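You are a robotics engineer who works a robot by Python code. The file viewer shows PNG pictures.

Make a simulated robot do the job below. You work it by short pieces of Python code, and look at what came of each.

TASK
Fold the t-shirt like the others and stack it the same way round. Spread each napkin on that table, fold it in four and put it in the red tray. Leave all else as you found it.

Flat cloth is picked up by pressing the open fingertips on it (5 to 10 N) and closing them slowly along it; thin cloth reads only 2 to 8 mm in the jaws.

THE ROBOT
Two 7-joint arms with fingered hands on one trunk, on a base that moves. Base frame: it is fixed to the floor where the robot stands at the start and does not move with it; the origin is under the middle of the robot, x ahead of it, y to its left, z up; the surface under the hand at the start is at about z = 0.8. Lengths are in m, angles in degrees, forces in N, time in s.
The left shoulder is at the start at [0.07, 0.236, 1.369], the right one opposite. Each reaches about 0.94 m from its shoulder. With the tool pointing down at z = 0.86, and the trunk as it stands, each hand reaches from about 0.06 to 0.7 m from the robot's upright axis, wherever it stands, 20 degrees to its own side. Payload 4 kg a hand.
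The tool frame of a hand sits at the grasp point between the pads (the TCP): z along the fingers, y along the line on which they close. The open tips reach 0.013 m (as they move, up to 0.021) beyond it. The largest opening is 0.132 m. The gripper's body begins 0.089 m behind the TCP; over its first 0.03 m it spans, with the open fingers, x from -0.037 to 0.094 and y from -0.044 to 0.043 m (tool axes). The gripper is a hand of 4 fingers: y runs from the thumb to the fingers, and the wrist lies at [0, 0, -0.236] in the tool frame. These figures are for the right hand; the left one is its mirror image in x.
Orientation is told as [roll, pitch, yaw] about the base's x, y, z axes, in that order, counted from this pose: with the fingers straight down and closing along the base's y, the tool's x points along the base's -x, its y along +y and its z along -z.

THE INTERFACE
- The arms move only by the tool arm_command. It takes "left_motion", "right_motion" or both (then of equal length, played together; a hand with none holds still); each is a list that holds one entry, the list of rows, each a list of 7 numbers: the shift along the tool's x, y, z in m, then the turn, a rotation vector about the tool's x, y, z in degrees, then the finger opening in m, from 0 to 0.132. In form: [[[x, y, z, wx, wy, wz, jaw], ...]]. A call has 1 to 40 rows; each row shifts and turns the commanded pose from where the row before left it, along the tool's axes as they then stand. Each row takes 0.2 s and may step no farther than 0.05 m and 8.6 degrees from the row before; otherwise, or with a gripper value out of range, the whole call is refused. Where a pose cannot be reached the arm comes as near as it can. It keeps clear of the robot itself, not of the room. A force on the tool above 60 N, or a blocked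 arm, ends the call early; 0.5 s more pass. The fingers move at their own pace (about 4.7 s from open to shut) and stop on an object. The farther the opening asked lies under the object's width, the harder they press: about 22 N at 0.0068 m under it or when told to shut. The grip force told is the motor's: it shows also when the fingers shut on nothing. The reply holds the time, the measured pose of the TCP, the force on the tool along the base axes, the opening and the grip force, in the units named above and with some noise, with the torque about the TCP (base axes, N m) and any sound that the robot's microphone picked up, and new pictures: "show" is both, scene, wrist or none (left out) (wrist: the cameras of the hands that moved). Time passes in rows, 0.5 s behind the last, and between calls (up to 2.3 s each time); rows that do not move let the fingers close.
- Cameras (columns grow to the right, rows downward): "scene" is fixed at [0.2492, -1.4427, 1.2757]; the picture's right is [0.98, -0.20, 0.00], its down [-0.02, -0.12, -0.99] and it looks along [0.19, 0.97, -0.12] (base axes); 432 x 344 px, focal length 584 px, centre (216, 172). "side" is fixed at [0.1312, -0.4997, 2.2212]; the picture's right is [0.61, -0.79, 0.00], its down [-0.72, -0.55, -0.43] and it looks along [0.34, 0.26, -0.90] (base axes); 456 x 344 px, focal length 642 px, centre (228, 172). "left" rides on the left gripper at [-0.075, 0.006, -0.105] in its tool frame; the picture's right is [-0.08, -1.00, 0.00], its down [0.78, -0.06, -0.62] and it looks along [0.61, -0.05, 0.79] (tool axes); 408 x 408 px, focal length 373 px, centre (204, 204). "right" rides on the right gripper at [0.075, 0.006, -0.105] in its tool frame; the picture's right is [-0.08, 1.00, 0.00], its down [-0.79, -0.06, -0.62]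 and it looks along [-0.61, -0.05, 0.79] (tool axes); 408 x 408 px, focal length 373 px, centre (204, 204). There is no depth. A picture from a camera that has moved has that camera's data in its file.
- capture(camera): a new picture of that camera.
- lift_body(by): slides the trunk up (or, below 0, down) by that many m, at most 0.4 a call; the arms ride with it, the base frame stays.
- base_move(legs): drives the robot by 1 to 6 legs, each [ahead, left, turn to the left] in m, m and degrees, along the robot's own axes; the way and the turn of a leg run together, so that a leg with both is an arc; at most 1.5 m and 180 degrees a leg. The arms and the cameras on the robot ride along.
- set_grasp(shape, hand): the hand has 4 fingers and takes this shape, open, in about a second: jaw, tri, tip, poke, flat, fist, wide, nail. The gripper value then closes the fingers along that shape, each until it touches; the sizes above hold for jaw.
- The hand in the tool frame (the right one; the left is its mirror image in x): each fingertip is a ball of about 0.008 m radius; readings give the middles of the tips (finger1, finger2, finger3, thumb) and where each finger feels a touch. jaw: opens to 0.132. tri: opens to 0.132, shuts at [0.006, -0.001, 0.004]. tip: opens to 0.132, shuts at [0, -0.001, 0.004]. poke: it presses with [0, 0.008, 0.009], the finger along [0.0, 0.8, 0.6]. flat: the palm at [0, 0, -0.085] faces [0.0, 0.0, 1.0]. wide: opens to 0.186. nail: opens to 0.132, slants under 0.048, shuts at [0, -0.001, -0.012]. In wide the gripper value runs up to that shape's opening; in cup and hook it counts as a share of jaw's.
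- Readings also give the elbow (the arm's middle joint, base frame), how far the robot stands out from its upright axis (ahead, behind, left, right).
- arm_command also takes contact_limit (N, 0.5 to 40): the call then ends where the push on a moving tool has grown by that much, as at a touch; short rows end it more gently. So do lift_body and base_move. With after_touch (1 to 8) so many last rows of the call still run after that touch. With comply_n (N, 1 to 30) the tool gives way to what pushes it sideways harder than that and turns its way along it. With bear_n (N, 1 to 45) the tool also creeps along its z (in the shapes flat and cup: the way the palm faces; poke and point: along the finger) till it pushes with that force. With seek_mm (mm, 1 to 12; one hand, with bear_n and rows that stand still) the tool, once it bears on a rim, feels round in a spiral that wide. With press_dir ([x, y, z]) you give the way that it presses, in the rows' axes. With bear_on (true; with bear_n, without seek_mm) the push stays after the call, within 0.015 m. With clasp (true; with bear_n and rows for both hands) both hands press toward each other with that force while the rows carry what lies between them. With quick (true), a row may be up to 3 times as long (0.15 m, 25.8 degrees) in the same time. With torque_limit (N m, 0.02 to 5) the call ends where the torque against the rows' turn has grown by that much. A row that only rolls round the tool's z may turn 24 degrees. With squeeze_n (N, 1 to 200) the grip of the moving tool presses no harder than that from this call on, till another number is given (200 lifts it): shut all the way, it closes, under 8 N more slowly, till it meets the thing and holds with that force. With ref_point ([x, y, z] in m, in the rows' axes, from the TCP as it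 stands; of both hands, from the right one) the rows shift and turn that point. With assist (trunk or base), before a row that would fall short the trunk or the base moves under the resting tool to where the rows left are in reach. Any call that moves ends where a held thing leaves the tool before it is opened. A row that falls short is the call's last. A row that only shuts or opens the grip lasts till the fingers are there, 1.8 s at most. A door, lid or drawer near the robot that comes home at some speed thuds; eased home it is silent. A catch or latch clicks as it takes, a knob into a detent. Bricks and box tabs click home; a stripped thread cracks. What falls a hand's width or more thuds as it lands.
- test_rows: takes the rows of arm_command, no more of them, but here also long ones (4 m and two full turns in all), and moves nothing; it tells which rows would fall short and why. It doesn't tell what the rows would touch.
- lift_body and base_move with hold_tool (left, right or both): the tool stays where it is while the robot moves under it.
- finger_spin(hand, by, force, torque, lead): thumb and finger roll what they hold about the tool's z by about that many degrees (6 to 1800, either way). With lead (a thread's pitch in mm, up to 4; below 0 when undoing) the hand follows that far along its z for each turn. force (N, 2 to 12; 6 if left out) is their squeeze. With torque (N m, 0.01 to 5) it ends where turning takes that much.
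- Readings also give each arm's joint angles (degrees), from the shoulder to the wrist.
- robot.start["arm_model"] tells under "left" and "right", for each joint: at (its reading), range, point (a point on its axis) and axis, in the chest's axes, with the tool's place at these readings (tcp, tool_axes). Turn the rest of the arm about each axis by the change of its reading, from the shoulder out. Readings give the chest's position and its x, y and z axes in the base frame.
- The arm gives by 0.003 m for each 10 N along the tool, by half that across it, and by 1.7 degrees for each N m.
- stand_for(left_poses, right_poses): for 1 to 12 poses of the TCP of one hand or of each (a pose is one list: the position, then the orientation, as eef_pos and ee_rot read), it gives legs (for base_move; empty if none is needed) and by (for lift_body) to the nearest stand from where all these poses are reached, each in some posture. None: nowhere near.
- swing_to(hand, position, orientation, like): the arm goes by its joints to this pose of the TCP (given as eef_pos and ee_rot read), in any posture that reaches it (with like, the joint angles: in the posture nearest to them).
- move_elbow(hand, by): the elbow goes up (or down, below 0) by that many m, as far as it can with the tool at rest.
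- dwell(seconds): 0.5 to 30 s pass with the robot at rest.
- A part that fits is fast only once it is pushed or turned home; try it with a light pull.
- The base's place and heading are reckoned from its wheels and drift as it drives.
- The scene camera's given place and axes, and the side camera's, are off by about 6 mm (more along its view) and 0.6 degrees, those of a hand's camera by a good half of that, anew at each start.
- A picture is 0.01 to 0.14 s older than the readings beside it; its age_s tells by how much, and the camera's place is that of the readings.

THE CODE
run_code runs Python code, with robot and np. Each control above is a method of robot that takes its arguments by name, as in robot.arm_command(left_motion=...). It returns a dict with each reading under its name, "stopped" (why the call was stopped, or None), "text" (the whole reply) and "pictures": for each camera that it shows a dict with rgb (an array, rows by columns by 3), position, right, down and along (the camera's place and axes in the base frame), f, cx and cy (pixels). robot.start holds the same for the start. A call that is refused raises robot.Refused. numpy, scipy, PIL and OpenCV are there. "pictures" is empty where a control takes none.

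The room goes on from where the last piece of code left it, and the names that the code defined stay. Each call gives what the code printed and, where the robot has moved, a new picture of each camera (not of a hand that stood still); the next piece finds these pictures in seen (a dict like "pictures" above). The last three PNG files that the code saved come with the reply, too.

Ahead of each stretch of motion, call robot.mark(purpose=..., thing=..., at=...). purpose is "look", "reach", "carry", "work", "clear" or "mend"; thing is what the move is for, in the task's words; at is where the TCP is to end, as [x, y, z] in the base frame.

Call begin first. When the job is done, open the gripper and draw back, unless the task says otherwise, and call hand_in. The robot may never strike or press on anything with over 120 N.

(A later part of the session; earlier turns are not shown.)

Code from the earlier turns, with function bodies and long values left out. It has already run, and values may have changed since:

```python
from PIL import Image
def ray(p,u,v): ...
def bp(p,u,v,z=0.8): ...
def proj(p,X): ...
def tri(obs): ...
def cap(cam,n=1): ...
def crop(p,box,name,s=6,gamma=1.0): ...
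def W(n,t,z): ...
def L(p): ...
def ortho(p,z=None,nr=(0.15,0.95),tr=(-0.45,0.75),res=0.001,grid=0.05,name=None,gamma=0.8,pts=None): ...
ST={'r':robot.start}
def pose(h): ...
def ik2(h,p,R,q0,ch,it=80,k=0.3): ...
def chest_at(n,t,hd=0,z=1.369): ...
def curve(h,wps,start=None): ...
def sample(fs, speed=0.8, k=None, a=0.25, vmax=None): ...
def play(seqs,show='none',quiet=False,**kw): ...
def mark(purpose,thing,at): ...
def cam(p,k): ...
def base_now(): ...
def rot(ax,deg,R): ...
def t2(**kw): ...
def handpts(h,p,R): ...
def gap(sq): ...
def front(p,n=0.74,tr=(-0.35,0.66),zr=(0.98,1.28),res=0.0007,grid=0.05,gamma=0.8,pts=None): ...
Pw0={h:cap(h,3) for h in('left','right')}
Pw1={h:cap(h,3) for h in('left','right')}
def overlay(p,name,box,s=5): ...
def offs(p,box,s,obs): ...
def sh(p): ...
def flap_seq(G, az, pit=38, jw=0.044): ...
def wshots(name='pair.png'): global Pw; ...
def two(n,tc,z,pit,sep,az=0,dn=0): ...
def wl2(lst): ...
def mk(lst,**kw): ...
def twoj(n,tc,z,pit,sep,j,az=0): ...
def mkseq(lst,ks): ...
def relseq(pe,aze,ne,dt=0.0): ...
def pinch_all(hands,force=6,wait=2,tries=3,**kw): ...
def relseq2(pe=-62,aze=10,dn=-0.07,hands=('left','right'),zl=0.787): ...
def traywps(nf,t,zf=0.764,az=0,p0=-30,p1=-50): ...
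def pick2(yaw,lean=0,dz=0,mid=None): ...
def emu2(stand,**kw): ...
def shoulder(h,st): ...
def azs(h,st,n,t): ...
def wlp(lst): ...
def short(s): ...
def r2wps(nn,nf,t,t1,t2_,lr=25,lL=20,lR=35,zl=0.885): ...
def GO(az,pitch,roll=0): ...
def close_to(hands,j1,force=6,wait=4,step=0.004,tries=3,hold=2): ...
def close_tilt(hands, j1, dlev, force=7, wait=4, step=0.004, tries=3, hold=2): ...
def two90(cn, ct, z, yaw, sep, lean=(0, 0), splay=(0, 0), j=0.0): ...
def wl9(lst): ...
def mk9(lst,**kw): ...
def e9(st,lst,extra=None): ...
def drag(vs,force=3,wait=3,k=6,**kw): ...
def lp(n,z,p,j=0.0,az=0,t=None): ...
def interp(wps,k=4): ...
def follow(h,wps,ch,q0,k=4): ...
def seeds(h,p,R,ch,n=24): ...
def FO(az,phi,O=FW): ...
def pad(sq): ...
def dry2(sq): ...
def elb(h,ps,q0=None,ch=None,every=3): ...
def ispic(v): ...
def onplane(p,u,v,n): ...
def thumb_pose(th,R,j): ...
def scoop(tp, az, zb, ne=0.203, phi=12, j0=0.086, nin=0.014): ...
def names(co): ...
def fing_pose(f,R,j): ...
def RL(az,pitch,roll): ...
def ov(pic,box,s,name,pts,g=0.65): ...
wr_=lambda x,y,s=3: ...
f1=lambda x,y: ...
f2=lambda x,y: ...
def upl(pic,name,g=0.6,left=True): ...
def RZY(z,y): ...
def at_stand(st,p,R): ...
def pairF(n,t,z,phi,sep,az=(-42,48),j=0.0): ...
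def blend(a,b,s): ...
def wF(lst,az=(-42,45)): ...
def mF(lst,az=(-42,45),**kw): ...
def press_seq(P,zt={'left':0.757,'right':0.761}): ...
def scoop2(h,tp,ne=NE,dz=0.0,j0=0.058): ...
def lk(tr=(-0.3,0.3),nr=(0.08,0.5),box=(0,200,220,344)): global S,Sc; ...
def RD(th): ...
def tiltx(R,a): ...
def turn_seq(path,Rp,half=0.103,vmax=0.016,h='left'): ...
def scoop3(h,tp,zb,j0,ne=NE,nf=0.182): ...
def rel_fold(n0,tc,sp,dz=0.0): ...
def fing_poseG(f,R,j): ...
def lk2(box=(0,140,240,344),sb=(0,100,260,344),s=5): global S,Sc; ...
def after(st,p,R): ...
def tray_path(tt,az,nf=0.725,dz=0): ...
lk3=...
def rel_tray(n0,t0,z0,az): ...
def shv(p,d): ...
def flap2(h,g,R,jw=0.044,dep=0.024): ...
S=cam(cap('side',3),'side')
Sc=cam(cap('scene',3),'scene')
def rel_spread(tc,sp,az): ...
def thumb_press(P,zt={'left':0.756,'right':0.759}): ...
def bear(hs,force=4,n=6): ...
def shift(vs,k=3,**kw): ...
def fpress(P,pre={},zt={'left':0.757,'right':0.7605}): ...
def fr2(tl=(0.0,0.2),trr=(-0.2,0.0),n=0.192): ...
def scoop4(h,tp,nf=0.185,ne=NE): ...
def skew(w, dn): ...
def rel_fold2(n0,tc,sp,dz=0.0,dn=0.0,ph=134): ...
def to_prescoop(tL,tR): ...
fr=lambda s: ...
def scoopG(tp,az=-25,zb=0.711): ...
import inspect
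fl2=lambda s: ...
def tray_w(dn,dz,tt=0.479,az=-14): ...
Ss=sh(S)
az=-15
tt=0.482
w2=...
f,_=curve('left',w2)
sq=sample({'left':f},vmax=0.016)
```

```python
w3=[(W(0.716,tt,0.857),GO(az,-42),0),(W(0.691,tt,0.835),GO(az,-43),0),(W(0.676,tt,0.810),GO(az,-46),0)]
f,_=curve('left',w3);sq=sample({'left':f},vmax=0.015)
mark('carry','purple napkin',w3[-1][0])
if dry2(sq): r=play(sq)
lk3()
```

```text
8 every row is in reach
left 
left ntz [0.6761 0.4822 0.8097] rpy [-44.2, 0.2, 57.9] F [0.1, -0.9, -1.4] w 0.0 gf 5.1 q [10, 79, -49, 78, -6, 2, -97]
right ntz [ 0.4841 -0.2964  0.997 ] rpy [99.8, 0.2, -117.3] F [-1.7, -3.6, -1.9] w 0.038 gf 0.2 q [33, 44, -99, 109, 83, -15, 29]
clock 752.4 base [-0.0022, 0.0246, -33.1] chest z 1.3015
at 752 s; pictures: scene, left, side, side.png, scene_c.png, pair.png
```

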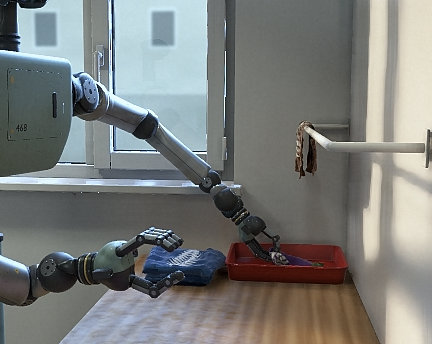

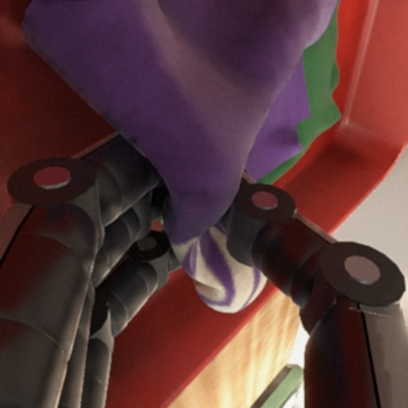

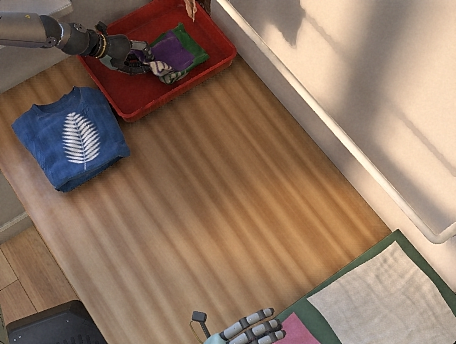

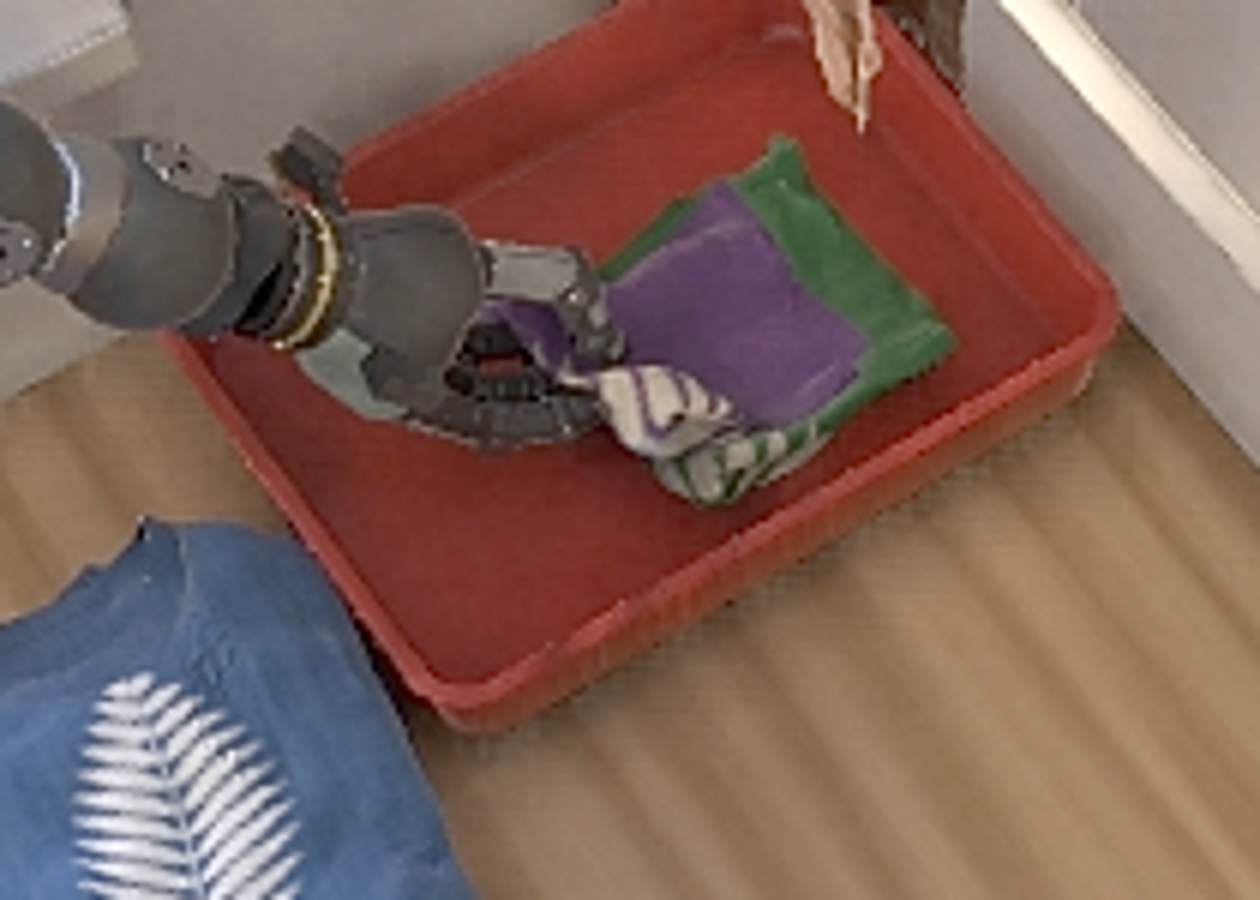

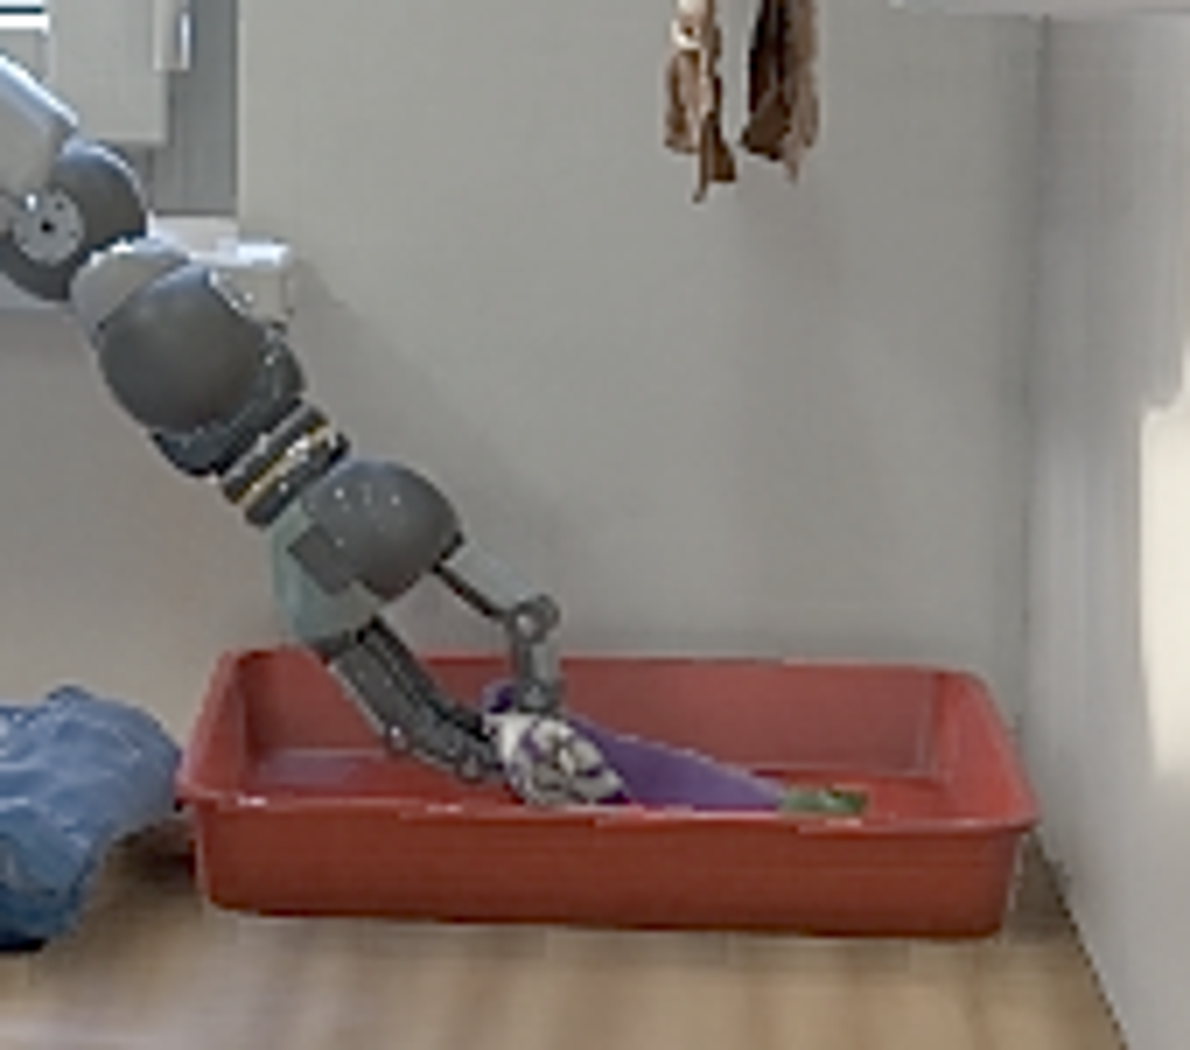

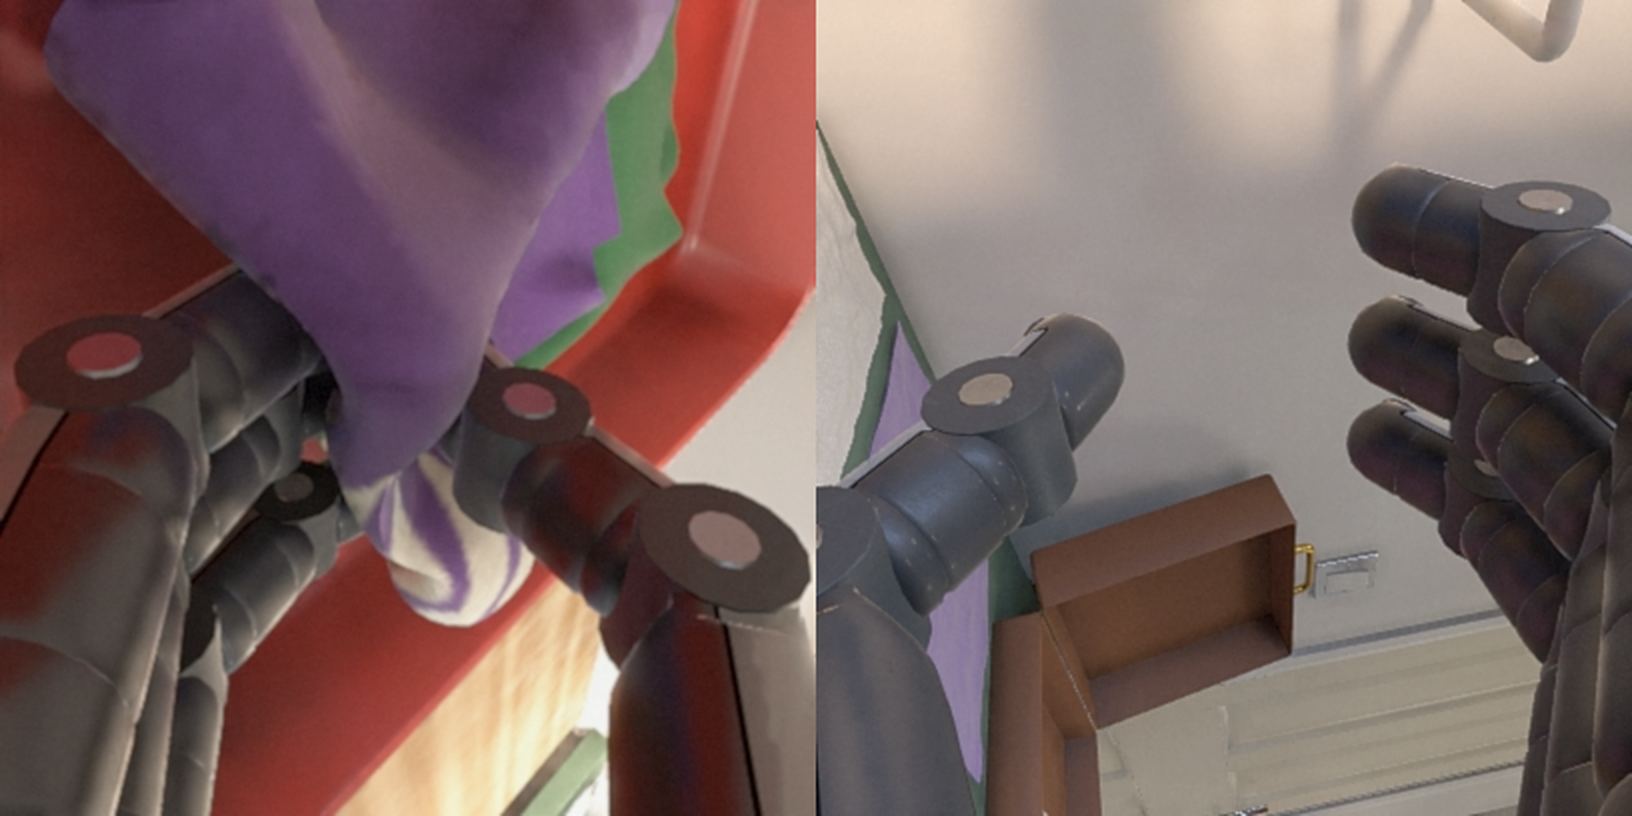

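```python
p,R=pose('left');print(proj(Sc,p))
def on_t(c,u,v,t):
    o,d=ray(c,u,v);lo=L(o);ld=L(o+d)-lo;return lo+ld*(t-lo[1])/ld[1]
for nm,uv in [('mid knuckle',(200+398/7,150+738/7)),('back',(200+385/7,150+745/7)),('distal',(200+470/7,150+765/7)),('base',(200+325/7,150+655/7))]:
    x=on_t(Sc,*uv,0.47);print(nm,x.round(3),(R.T@(W(*x)-p)).round(3))
print(on_t(Sc,200+222/7,150+660/7,0.62).round(3),on_t(Sc,200+195/7,150+795/7,0.36).round(3))
```

```text
[275.0057 255.6114]
mid knuckle [0.62  0.47  0.812] [ 0.026  0.035 -0.037]
back [0.615 0.47  0.808] [ 0.028  0.041 -0.038]
distal [0.652 0.47  0.8  ] [ 0.018  0.021 -0.007]
base [0.587 0.47  0.848] [ 0.035  0.032 -0.085]
[0.531 0.62  0.808] [0.539 0.36  0.814]
at 752 s; pictures: none, as the robot has not moved
```

```python
sq=rel_tray(0.675,0.482,0.803,-15)
mark('clear','purple napkin',sq['left'][-1][0])
if dry2(sq): r=play(sq)
lk3()
```

```text
15 every row is in reach
left 
left ntz [0.6144 0.4212 0.9032] rpy [-47.7, 0.0, 61.8] F [0.2, -0.9, -1.7] w 0.0436 gf 0.0 q [4, 100, -54, 110, 8, -16, -83]
right ntz [ 0.484  -0.2963  0.997 ] rpy [99.8, 0.2, -117.3] F [-1.9, -3.7, -2.0] w 0.038 gf 0.1 q [33, 44, -99, 109, 83, -15, 29]
clock 756.5 base [-0.0022, 0.0246, -33.1] chest z 1.3015
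at 757 s; pictures: scene, left, side, side.png, scene_c.png, pair.png
```

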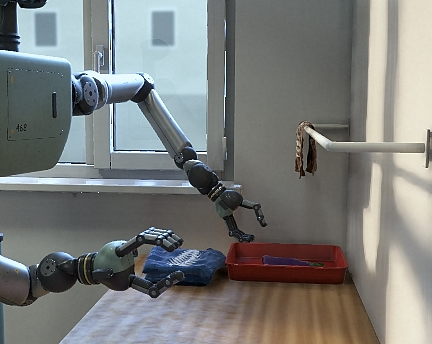

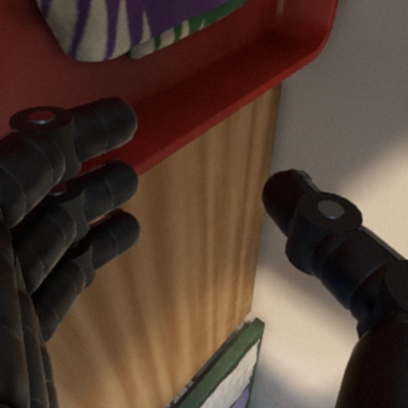

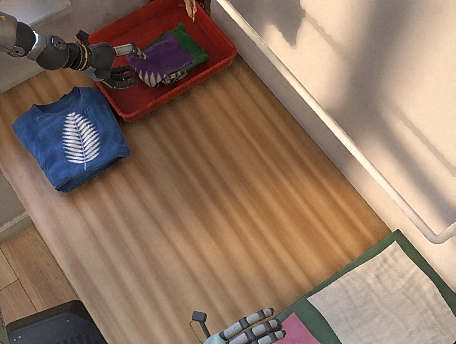

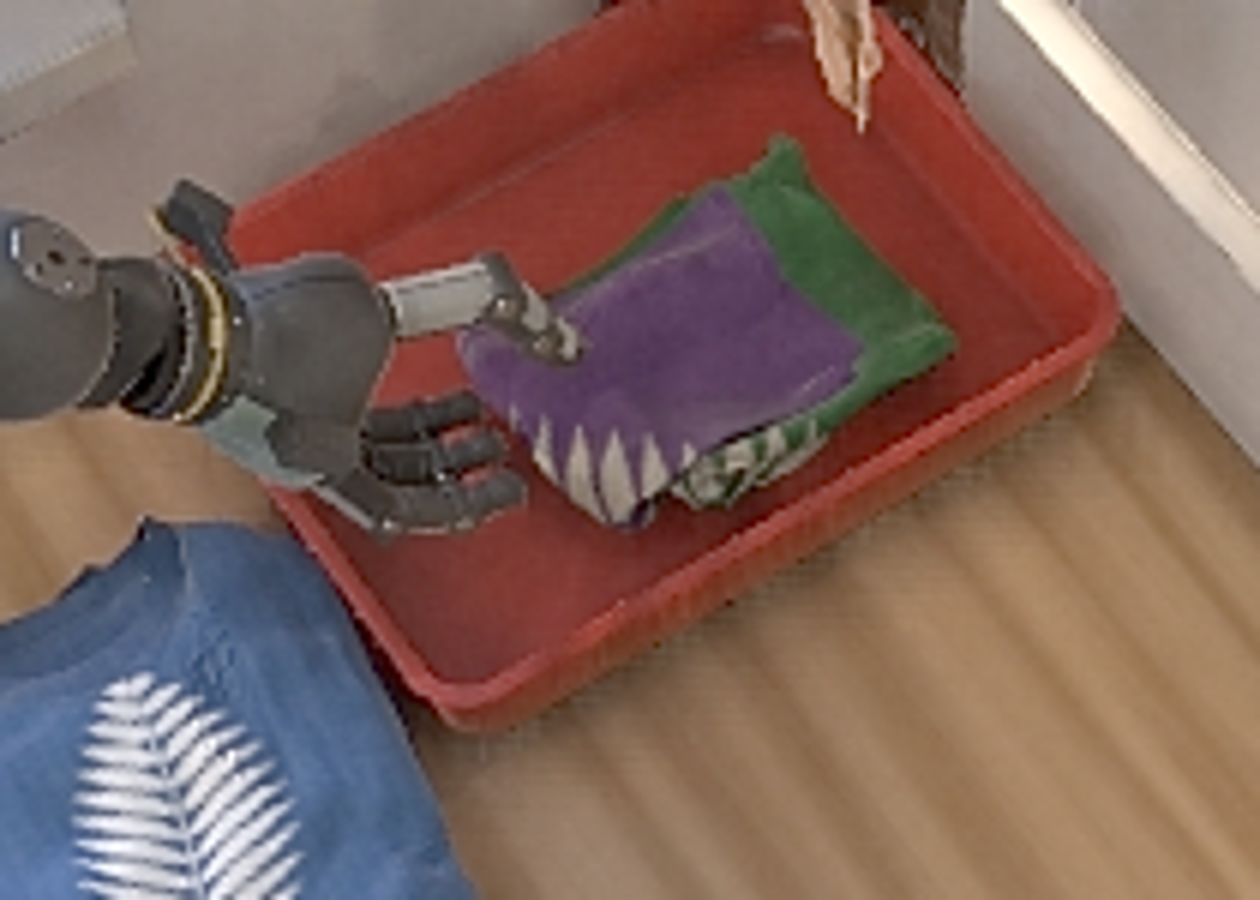

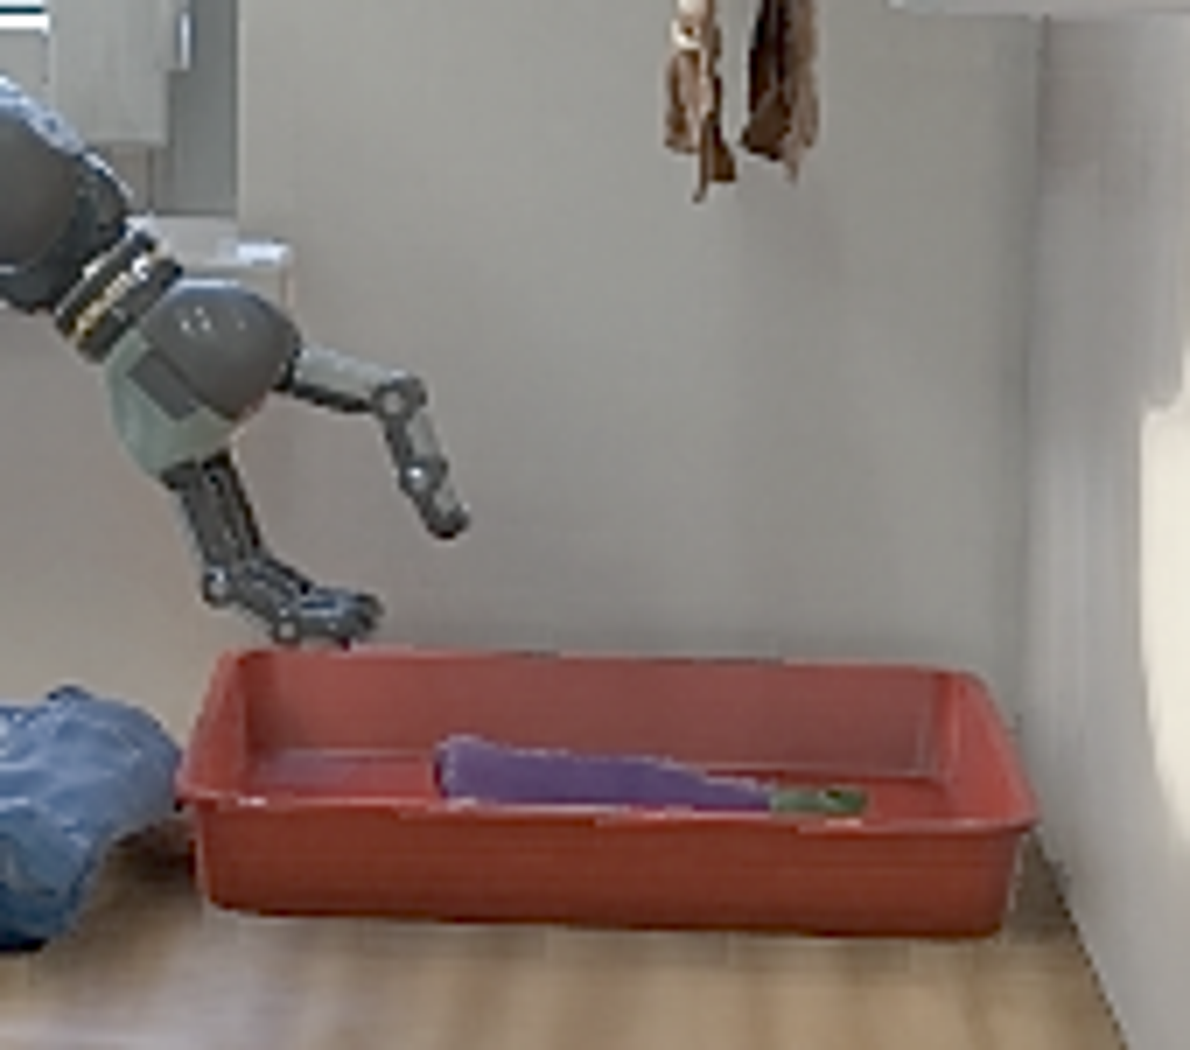

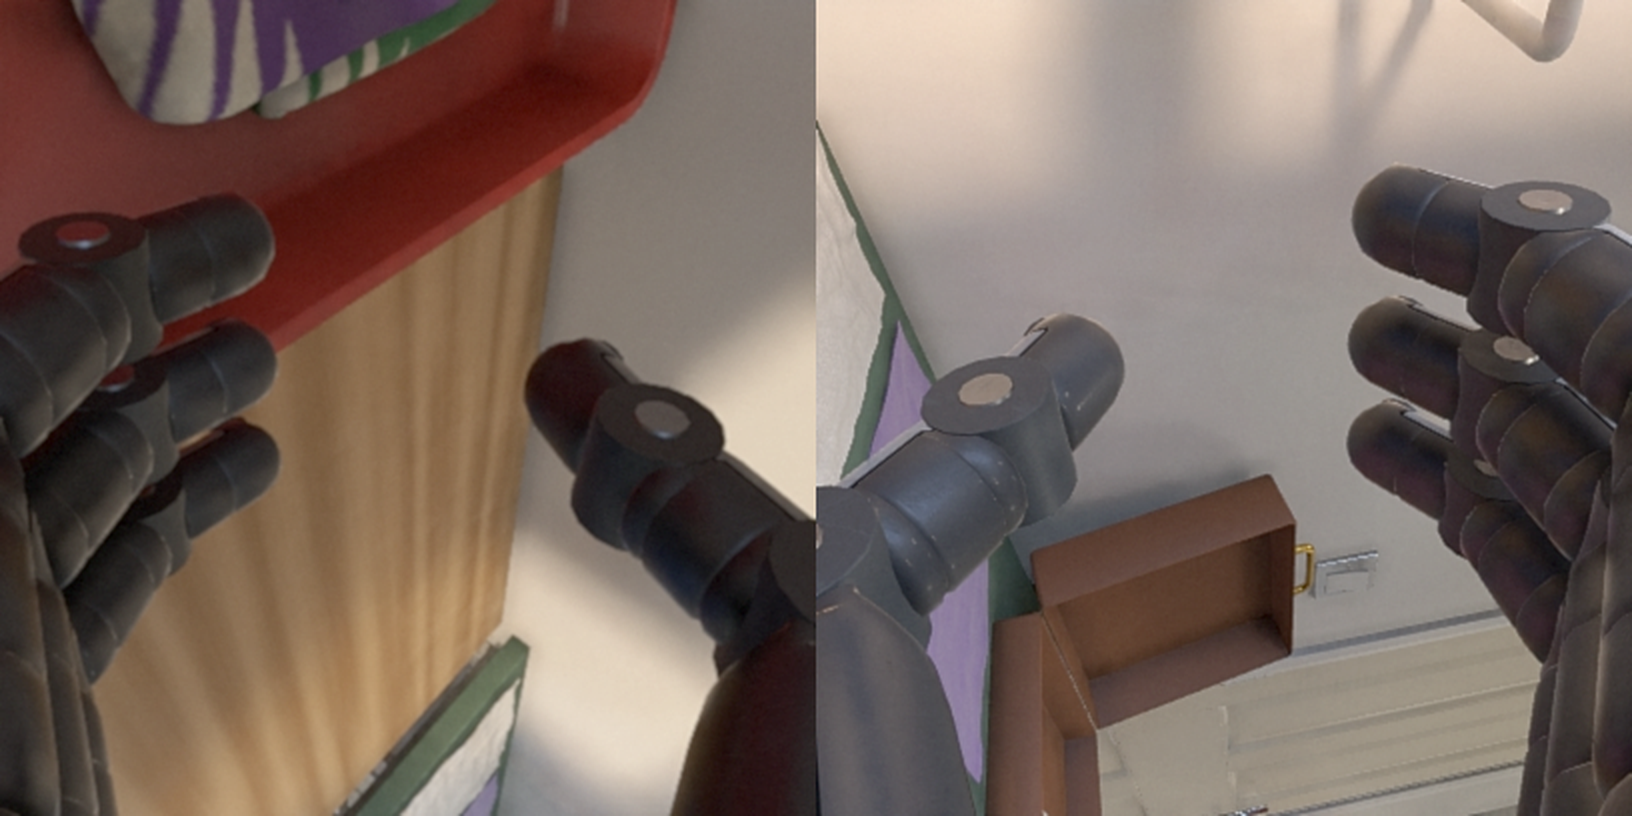

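```python
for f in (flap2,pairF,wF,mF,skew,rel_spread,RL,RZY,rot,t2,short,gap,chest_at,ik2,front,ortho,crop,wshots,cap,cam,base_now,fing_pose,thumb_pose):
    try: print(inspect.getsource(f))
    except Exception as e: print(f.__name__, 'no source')
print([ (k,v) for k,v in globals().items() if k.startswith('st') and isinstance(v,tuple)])
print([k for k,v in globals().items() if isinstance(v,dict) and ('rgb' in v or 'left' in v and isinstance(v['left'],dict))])
crop(Sc,(280,105,360,190),'scene_c.png',14,0.6)
crop(S,(165,0,235,40),'side.png',16,0.6)
```

```text
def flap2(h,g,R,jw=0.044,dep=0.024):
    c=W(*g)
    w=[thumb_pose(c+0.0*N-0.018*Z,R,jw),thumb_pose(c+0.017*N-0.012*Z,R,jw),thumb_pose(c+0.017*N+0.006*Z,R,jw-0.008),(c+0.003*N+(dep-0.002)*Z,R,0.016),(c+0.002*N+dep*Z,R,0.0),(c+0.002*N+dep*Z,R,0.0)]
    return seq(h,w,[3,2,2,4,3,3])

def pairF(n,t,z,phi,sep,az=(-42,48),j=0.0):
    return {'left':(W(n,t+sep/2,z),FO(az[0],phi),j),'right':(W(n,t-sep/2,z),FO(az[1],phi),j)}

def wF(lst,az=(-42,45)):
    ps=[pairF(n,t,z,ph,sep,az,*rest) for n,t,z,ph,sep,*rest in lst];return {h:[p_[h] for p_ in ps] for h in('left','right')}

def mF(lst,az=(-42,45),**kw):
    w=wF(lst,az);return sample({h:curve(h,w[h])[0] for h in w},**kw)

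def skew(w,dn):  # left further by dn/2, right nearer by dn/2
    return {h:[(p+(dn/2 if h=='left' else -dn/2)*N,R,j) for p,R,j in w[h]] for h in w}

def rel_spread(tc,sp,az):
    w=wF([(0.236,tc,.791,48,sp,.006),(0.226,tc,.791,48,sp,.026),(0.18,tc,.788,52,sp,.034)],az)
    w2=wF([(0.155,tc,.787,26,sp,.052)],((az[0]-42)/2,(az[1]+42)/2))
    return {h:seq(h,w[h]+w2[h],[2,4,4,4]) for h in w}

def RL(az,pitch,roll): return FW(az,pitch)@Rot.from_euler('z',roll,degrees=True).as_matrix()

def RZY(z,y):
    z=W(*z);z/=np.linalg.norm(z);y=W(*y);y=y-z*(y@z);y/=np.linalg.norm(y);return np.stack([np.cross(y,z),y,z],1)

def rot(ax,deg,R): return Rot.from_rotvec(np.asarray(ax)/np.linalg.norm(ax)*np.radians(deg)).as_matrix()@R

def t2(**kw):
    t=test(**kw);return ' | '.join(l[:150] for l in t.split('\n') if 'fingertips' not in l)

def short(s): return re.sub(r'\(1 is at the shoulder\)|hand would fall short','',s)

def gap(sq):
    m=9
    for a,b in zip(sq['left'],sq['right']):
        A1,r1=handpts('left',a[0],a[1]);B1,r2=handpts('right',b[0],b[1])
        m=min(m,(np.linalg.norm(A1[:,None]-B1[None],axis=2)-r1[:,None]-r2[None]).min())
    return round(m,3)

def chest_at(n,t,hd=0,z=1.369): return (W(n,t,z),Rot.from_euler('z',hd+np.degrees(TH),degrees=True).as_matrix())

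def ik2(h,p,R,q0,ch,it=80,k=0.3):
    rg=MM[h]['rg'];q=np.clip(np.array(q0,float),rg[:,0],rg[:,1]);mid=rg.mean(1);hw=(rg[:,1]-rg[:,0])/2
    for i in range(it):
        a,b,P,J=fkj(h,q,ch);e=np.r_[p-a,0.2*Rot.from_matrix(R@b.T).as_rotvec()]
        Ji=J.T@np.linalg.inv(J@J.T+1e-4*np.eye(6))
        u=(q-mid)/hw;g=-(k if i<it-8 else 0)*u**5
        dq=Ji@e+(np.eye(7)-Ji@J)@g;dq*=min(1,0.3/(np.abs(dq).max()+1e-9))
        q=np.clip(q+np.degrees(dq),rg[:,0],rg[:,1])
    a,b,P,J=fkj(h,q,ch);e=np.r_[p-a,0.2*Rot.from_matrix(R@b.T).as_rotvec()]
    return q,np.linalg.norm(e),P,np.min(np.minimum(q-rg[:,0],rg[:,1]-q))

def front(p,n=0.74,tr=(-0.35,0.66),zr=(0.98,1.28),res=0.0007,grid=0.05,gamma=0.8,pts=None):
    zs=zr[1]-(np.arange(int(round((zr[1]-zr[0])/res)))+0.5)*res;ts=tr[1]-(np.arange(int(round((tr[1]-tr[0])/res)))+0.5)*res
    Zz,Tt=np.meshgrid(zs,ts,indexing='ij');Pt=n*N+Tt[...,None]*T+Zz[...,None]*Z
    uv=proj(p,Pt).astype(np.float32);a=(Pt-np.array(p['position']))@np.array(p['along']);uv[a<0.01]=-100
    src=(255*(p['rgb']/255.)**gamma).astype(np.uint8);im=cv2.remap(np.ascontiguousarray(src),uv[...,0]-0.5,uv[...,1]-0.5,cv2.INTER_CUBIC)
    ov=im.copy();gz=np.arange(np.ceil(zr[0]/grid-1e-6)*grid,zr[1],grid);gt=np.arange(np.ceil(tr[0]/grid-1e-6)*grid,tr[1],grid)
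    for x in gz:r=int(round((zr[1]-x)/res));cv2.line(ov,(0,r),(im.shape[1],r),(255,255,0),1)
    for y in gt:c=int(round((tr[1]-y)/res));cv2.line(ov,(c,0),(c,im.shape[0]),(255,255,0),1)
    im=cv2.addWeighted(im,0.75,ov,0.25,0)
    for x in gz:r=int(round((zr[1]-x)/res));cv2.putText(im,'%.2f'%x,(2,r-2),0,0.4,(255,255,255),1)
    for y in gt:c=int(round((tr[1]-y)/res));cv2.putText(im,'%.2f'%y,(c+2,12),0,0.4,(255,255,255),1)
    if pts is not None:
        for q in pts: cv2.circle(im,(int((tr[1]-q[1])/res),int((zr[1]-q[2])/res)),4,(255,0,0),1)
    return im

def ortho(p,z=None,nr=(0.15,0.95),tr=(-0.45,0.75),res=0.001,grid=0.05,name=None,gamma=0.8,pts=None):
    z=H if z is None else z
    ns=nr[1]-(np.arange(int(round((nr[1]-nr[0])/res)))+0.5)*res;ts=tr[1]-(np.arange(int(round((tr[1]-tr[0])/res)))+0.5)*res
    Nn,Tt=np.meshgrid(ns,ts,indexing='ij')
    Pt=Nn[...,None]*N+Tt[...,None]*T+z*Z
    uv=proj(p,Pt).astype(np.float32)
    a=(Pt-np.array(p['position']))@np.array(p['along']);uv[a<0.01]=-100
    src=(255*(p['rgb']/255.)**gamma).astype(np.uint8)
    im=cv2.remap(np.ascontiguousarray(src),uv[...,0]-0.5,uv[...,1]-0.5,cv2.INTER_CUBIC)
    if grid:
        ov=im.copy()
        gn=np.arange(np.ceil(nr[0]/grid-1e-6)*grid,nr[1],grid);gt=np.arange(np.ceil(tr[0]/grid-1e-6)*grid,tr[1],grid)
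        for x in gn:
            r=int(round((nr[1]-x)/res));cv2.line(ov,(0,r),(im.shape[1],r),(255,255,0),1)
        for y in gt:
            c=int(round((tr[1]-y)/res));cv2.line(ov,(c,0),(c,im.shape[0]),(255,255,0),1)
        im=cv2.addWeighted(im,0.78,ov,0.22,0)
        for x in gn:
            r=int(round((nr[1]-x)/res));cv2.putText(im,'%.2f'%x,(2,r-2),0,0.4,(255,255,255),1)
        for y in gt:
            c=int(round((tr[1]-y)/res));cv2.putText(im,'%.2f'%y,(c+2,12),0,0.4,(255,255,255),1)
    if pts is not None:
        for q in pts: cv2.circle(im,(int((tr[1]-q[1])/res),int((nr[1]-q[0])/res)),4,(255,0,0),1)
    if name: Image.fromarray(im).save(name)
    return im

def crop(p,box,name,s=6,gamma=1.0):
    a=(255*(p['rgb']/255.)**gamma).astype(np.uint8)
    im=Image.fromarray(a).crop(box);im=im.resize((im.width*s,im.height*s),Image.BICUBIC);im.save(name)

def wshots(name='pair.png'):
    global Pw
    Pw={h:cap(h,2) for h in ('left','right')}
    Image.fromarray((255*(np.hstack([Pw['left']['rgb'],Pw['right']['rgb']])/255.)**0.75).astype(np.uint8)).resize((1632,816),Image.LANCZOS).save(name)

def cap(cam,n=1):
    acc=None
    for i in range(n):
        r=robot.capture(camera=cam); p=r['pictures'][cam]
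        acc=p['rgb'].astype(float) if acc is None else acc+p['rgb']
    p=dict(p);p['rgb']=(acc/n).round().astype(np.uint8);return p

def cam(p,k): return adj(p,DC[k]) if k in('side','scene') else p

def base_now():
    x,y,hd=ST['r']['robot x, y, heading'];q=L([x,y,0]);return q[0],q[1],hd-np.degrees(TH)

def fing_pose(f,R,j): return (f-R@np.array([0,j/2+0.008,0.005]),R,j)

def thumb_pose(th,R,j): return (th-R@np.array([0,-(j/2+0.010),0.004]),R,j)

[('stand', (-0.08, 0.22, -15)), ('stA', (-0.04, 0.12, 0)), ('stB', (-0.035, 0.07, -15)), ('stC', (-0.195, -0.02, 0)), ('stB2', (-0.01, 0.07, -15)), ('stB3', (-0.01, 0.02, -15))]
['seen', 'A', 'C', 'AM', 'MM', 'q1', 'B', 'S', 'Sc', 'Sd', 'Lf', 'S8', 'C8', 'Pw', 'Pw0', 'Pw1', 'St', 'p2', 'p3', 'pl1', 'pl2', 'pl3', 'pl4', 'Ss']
at 757 s; pictures: scene_c.png, side.png
```

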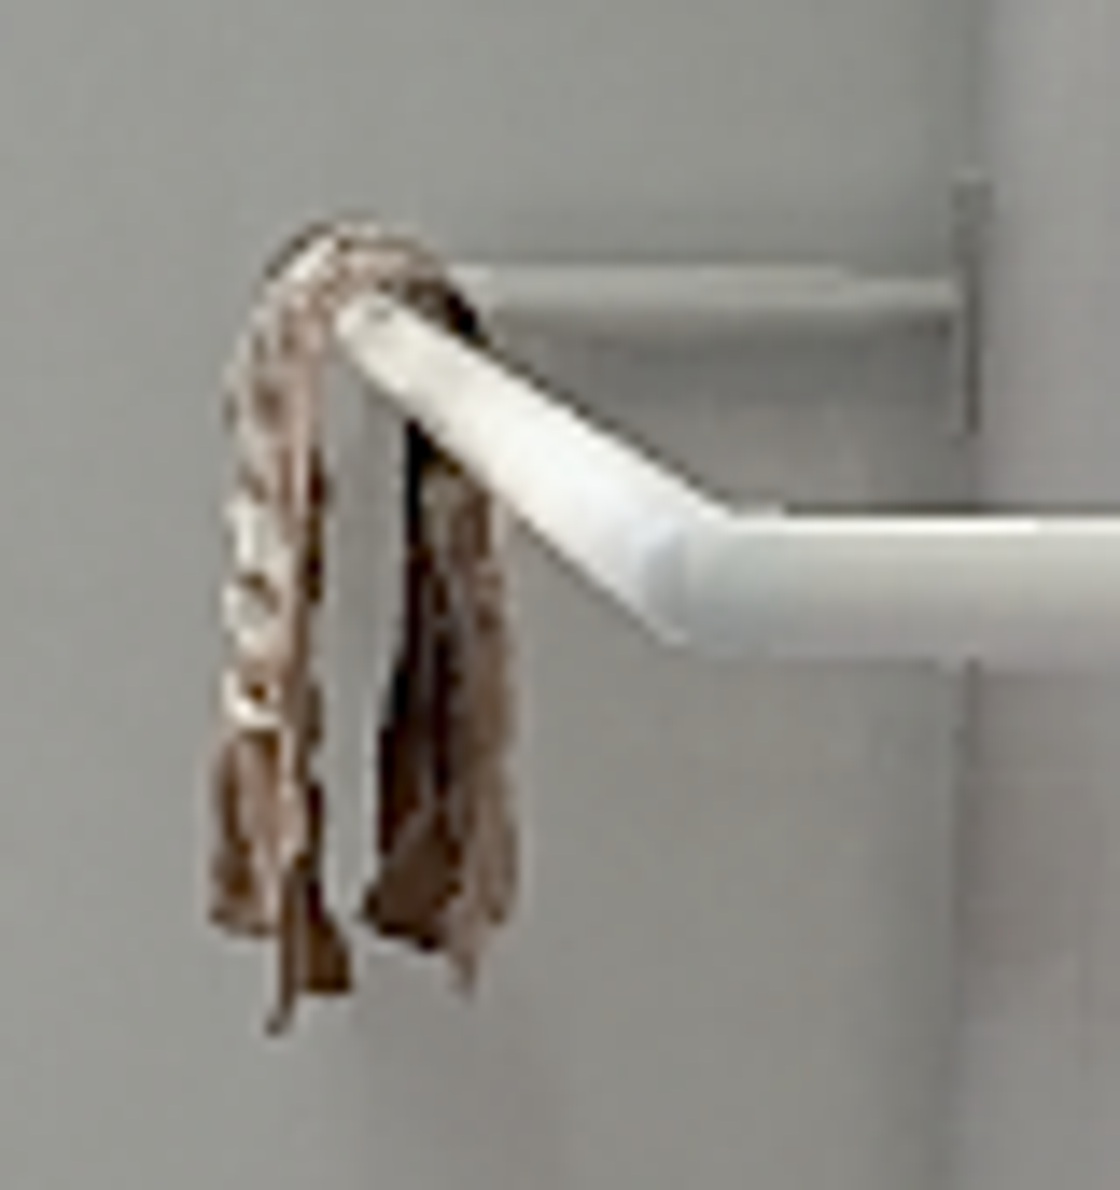

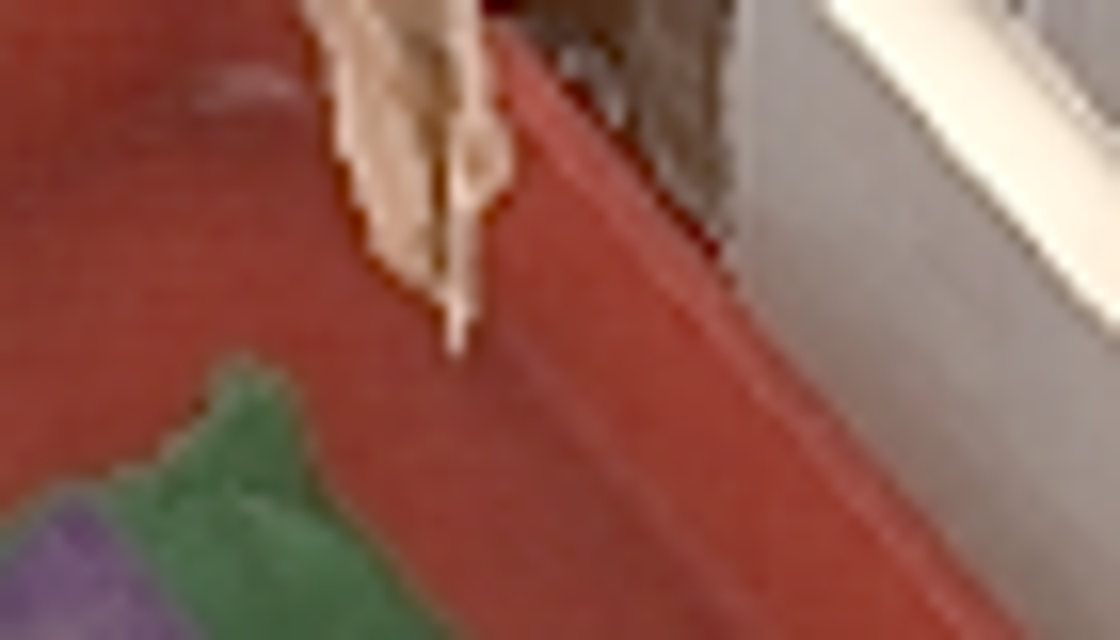

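```python
cands={}
for k in ['Lf','p2','p3','pl1','pl2','pl3','pl4','Sd','St','B','C']:
    v=globals()[k]
    if 'rgb' in v and 'position' in v: cands[k]=v
for k in ['Pw0','Pw1']:
    for h in ('left','right'):
        if h in globals()[k]: cands[k+h]=globals()[k][h]
for k,v in cands.items():
    X=W(0.74,0.45,1.12);a=(X-np.array(v['position']))@np.array(v['along'])
    print(k,L(v['position']).round(2),v['rgb'].shape,proj(v,X).round(0),round(a,2))
```

```text
Lf [0.35 0.39 1.05] (408, 408, 3) [-1672.    87.] -0.08
p2 [0.45 0.06 0.99] (408, 408, 3) [-189. -695.] 0.18
p3 [0.47 0.08 1.03] (408, 408, 3) [-370. -997.] 0.12
pl1 [0.32 0.11 0.98] (408, 408, 3) [-13. 685.] 0.32
pl2 [ 0.34 -0.01  0.98] (408, 408, 3) [128. 484.] 0.49
pl3 [0.5  0.13 1.06] (408, 408, 3) [534. 347.] -0.29
pl4 [0.51 0.1  1.08] (408, 408, 3) [500. 308.] -0.32
Sd [ 0.27 -0.44  2.22] (344, 456, 3) [166. -24.] 1.42
St [ 0.26 -0.45  2.22] (344, 456, 3) [165. -28.] 1.43
Pw0left [0.39 0.11 1.03] (408, 408, 3) [200. 296.] 0.49
Pw0right [0.37 0.03 1.03] (408, 408, 3) [ 643. 4455.] -0.05
Pw1left [0.54 0.18 1.03] (408, 408, 3) [171. 285.] 0.34
Pw1right [0.54 0.1  1.03] (408, 408, 3) [ 331. 3922.] -0.04
at 757 s; pictures: none, as the robot has not moved
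```

```python
a=front(Pw0['left'],n=0.74,tr=(0.28,0.66),zr=(1.02,1.26),res=0.0004,grid=0.02,gamma=0.6)
b=front(Pw1['left'],n=0.74,tr=(0.28,0.66),zr=(1.02,1.26),res=0.0004,grid=0.02,gamma=0.6)
Image.fromarray(np.vstack([a,b])).save('o2.png')
upl(Pw1['left'],'u1.png',left=True)
```

```text
at 757 s; pictures: o2.png, u1.png
```

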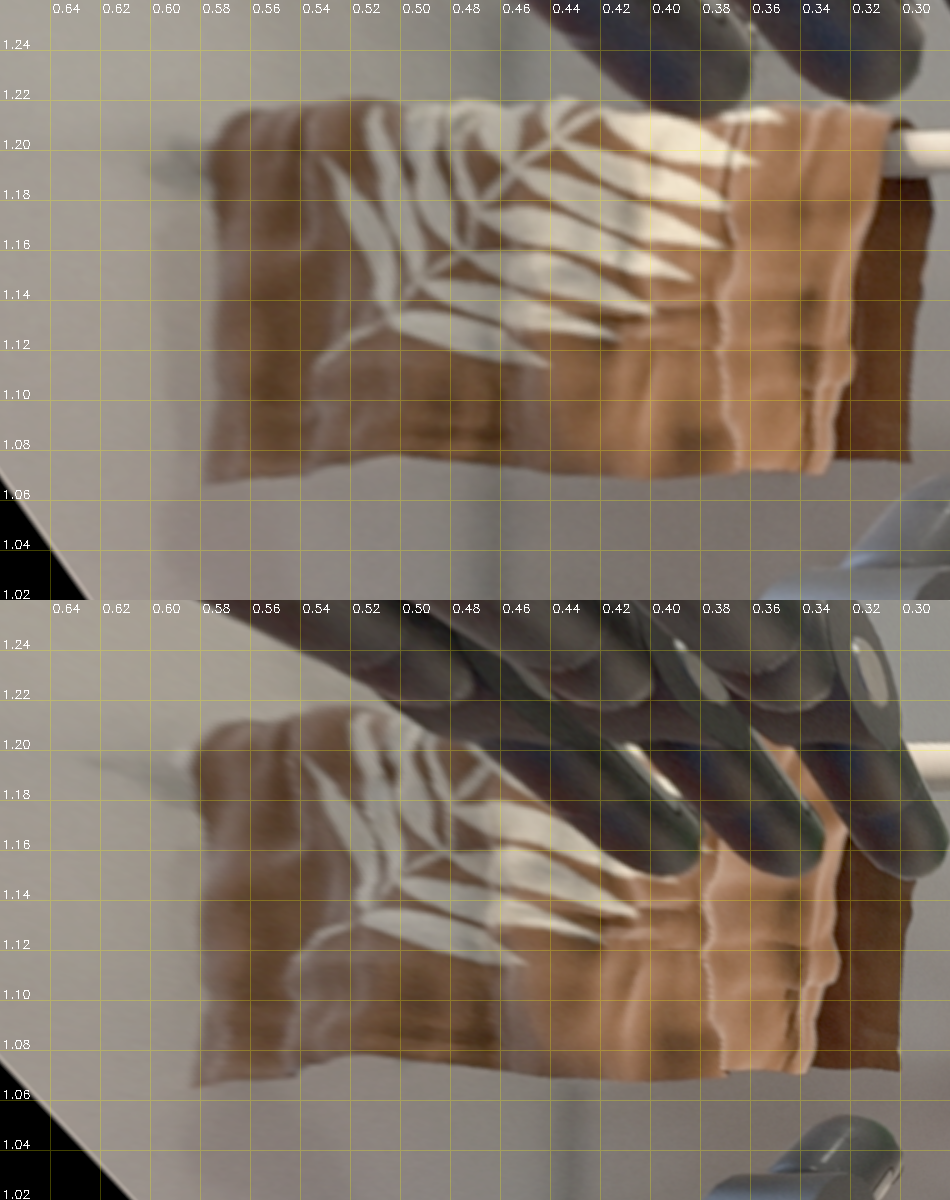

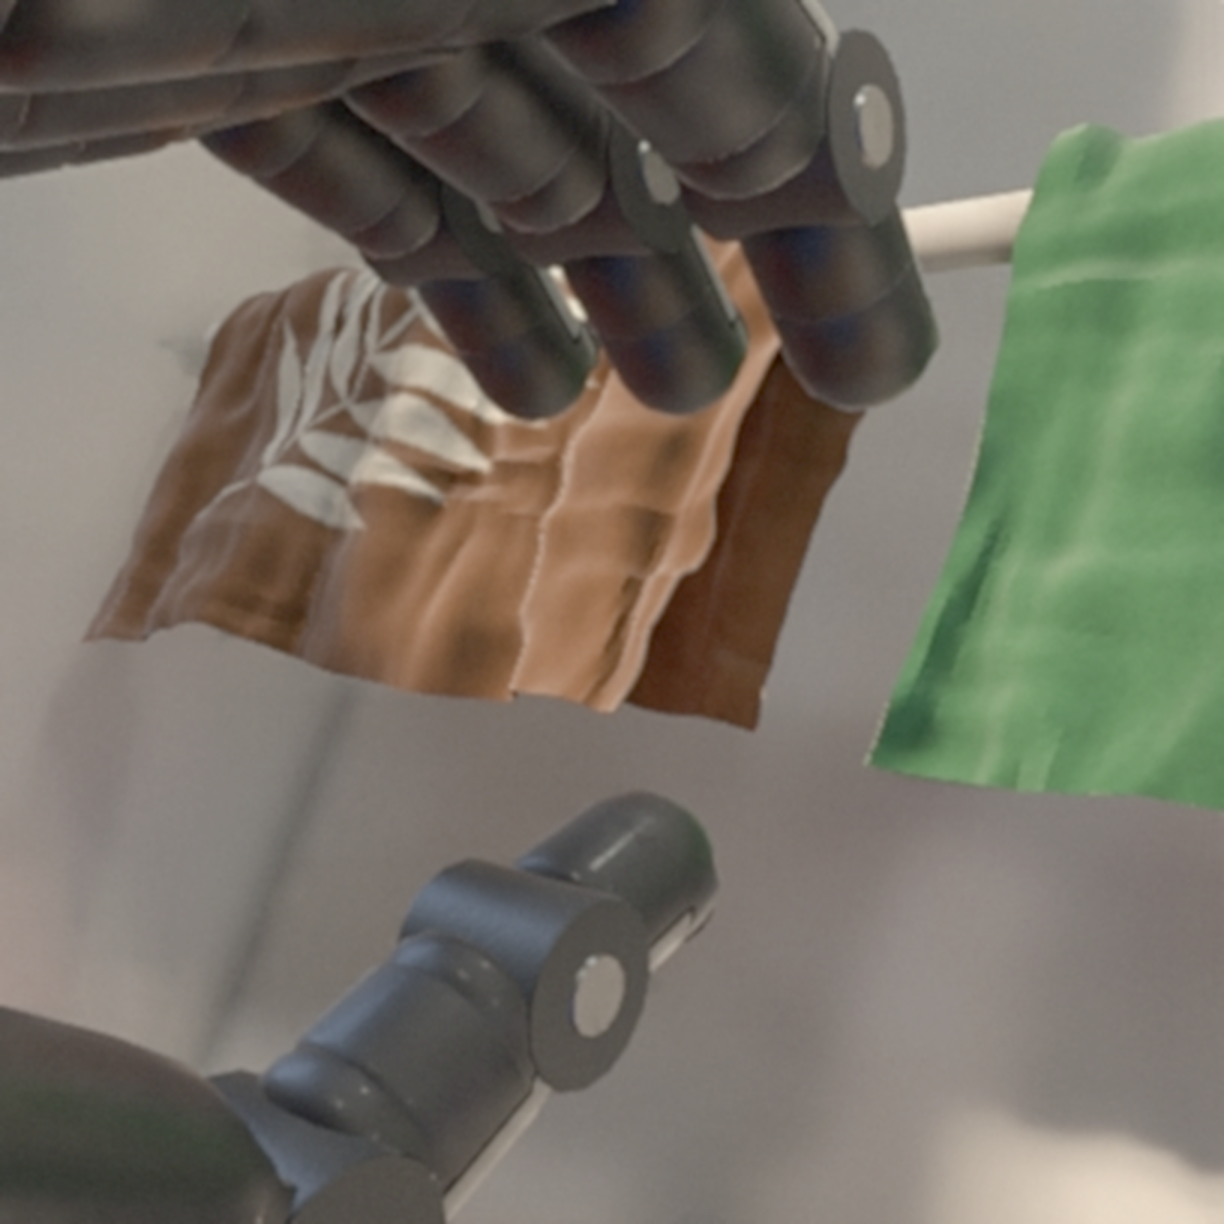

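```python
print(ST['r']['text'][-900:])
print(on_t(Sc,3,260,0.02).round(3),on_t(Sc,60,170,-0.1).round(3))
```

```text
1, -0.0315, 0.0027]]
left_joint angles: [3.6, 99.6, -54.1, 109.9, 8.5, -16.4, -83.1]
left_elbow: [0.3861, 0.4669, 1.336]
right_eef_pos: [0.3747, -0.4262, 0.997]
right_ee_rot: [99.8, 0.2, -117.3]
right_force: [-1.9, -3.7, -2.0]
right_ft_torque: [-0.27, -0.23, 0.71]
right_grip_width: 0.038
right_gripper_force: 0.1
right_shape: jaw
right_fingertips: [[0.0233, 0.0278, 0.0066], [-0.0004, 0.0285, 0.0049], [-0.0223, 0.0279, 0.0055], [-0.0005, -0.0293, 0.0046]]
right_joint angles: [32.9, 43.7, -98.6, 108.8, 83.0, -15.4, 29.2]
right_elbow: [-0.069, -0.472, 1.0711]
left joints allow a turn about the tool's z of: [90.0, -250.0]
trunk travel left (down, up): [-0.781, 0.159]
robot x, y, heading: [-0.0022, 0.0246, -33.1]
stands out: [0.58, 0.29, 0.65, 0.52]
chest position: [0.0005, 0.0249, 1.3015]
chest axes: [[0.8397, -0.543, -0.0021], [0.543, 0.8397, -0.0011], [0.0023, -0.0002, 1.0]]
stops so far: 1
[0.019 0.02  0.899] [ 0.213 -0.1    1.135]
at 757 s; pictures: none, as the robot has not moved
```

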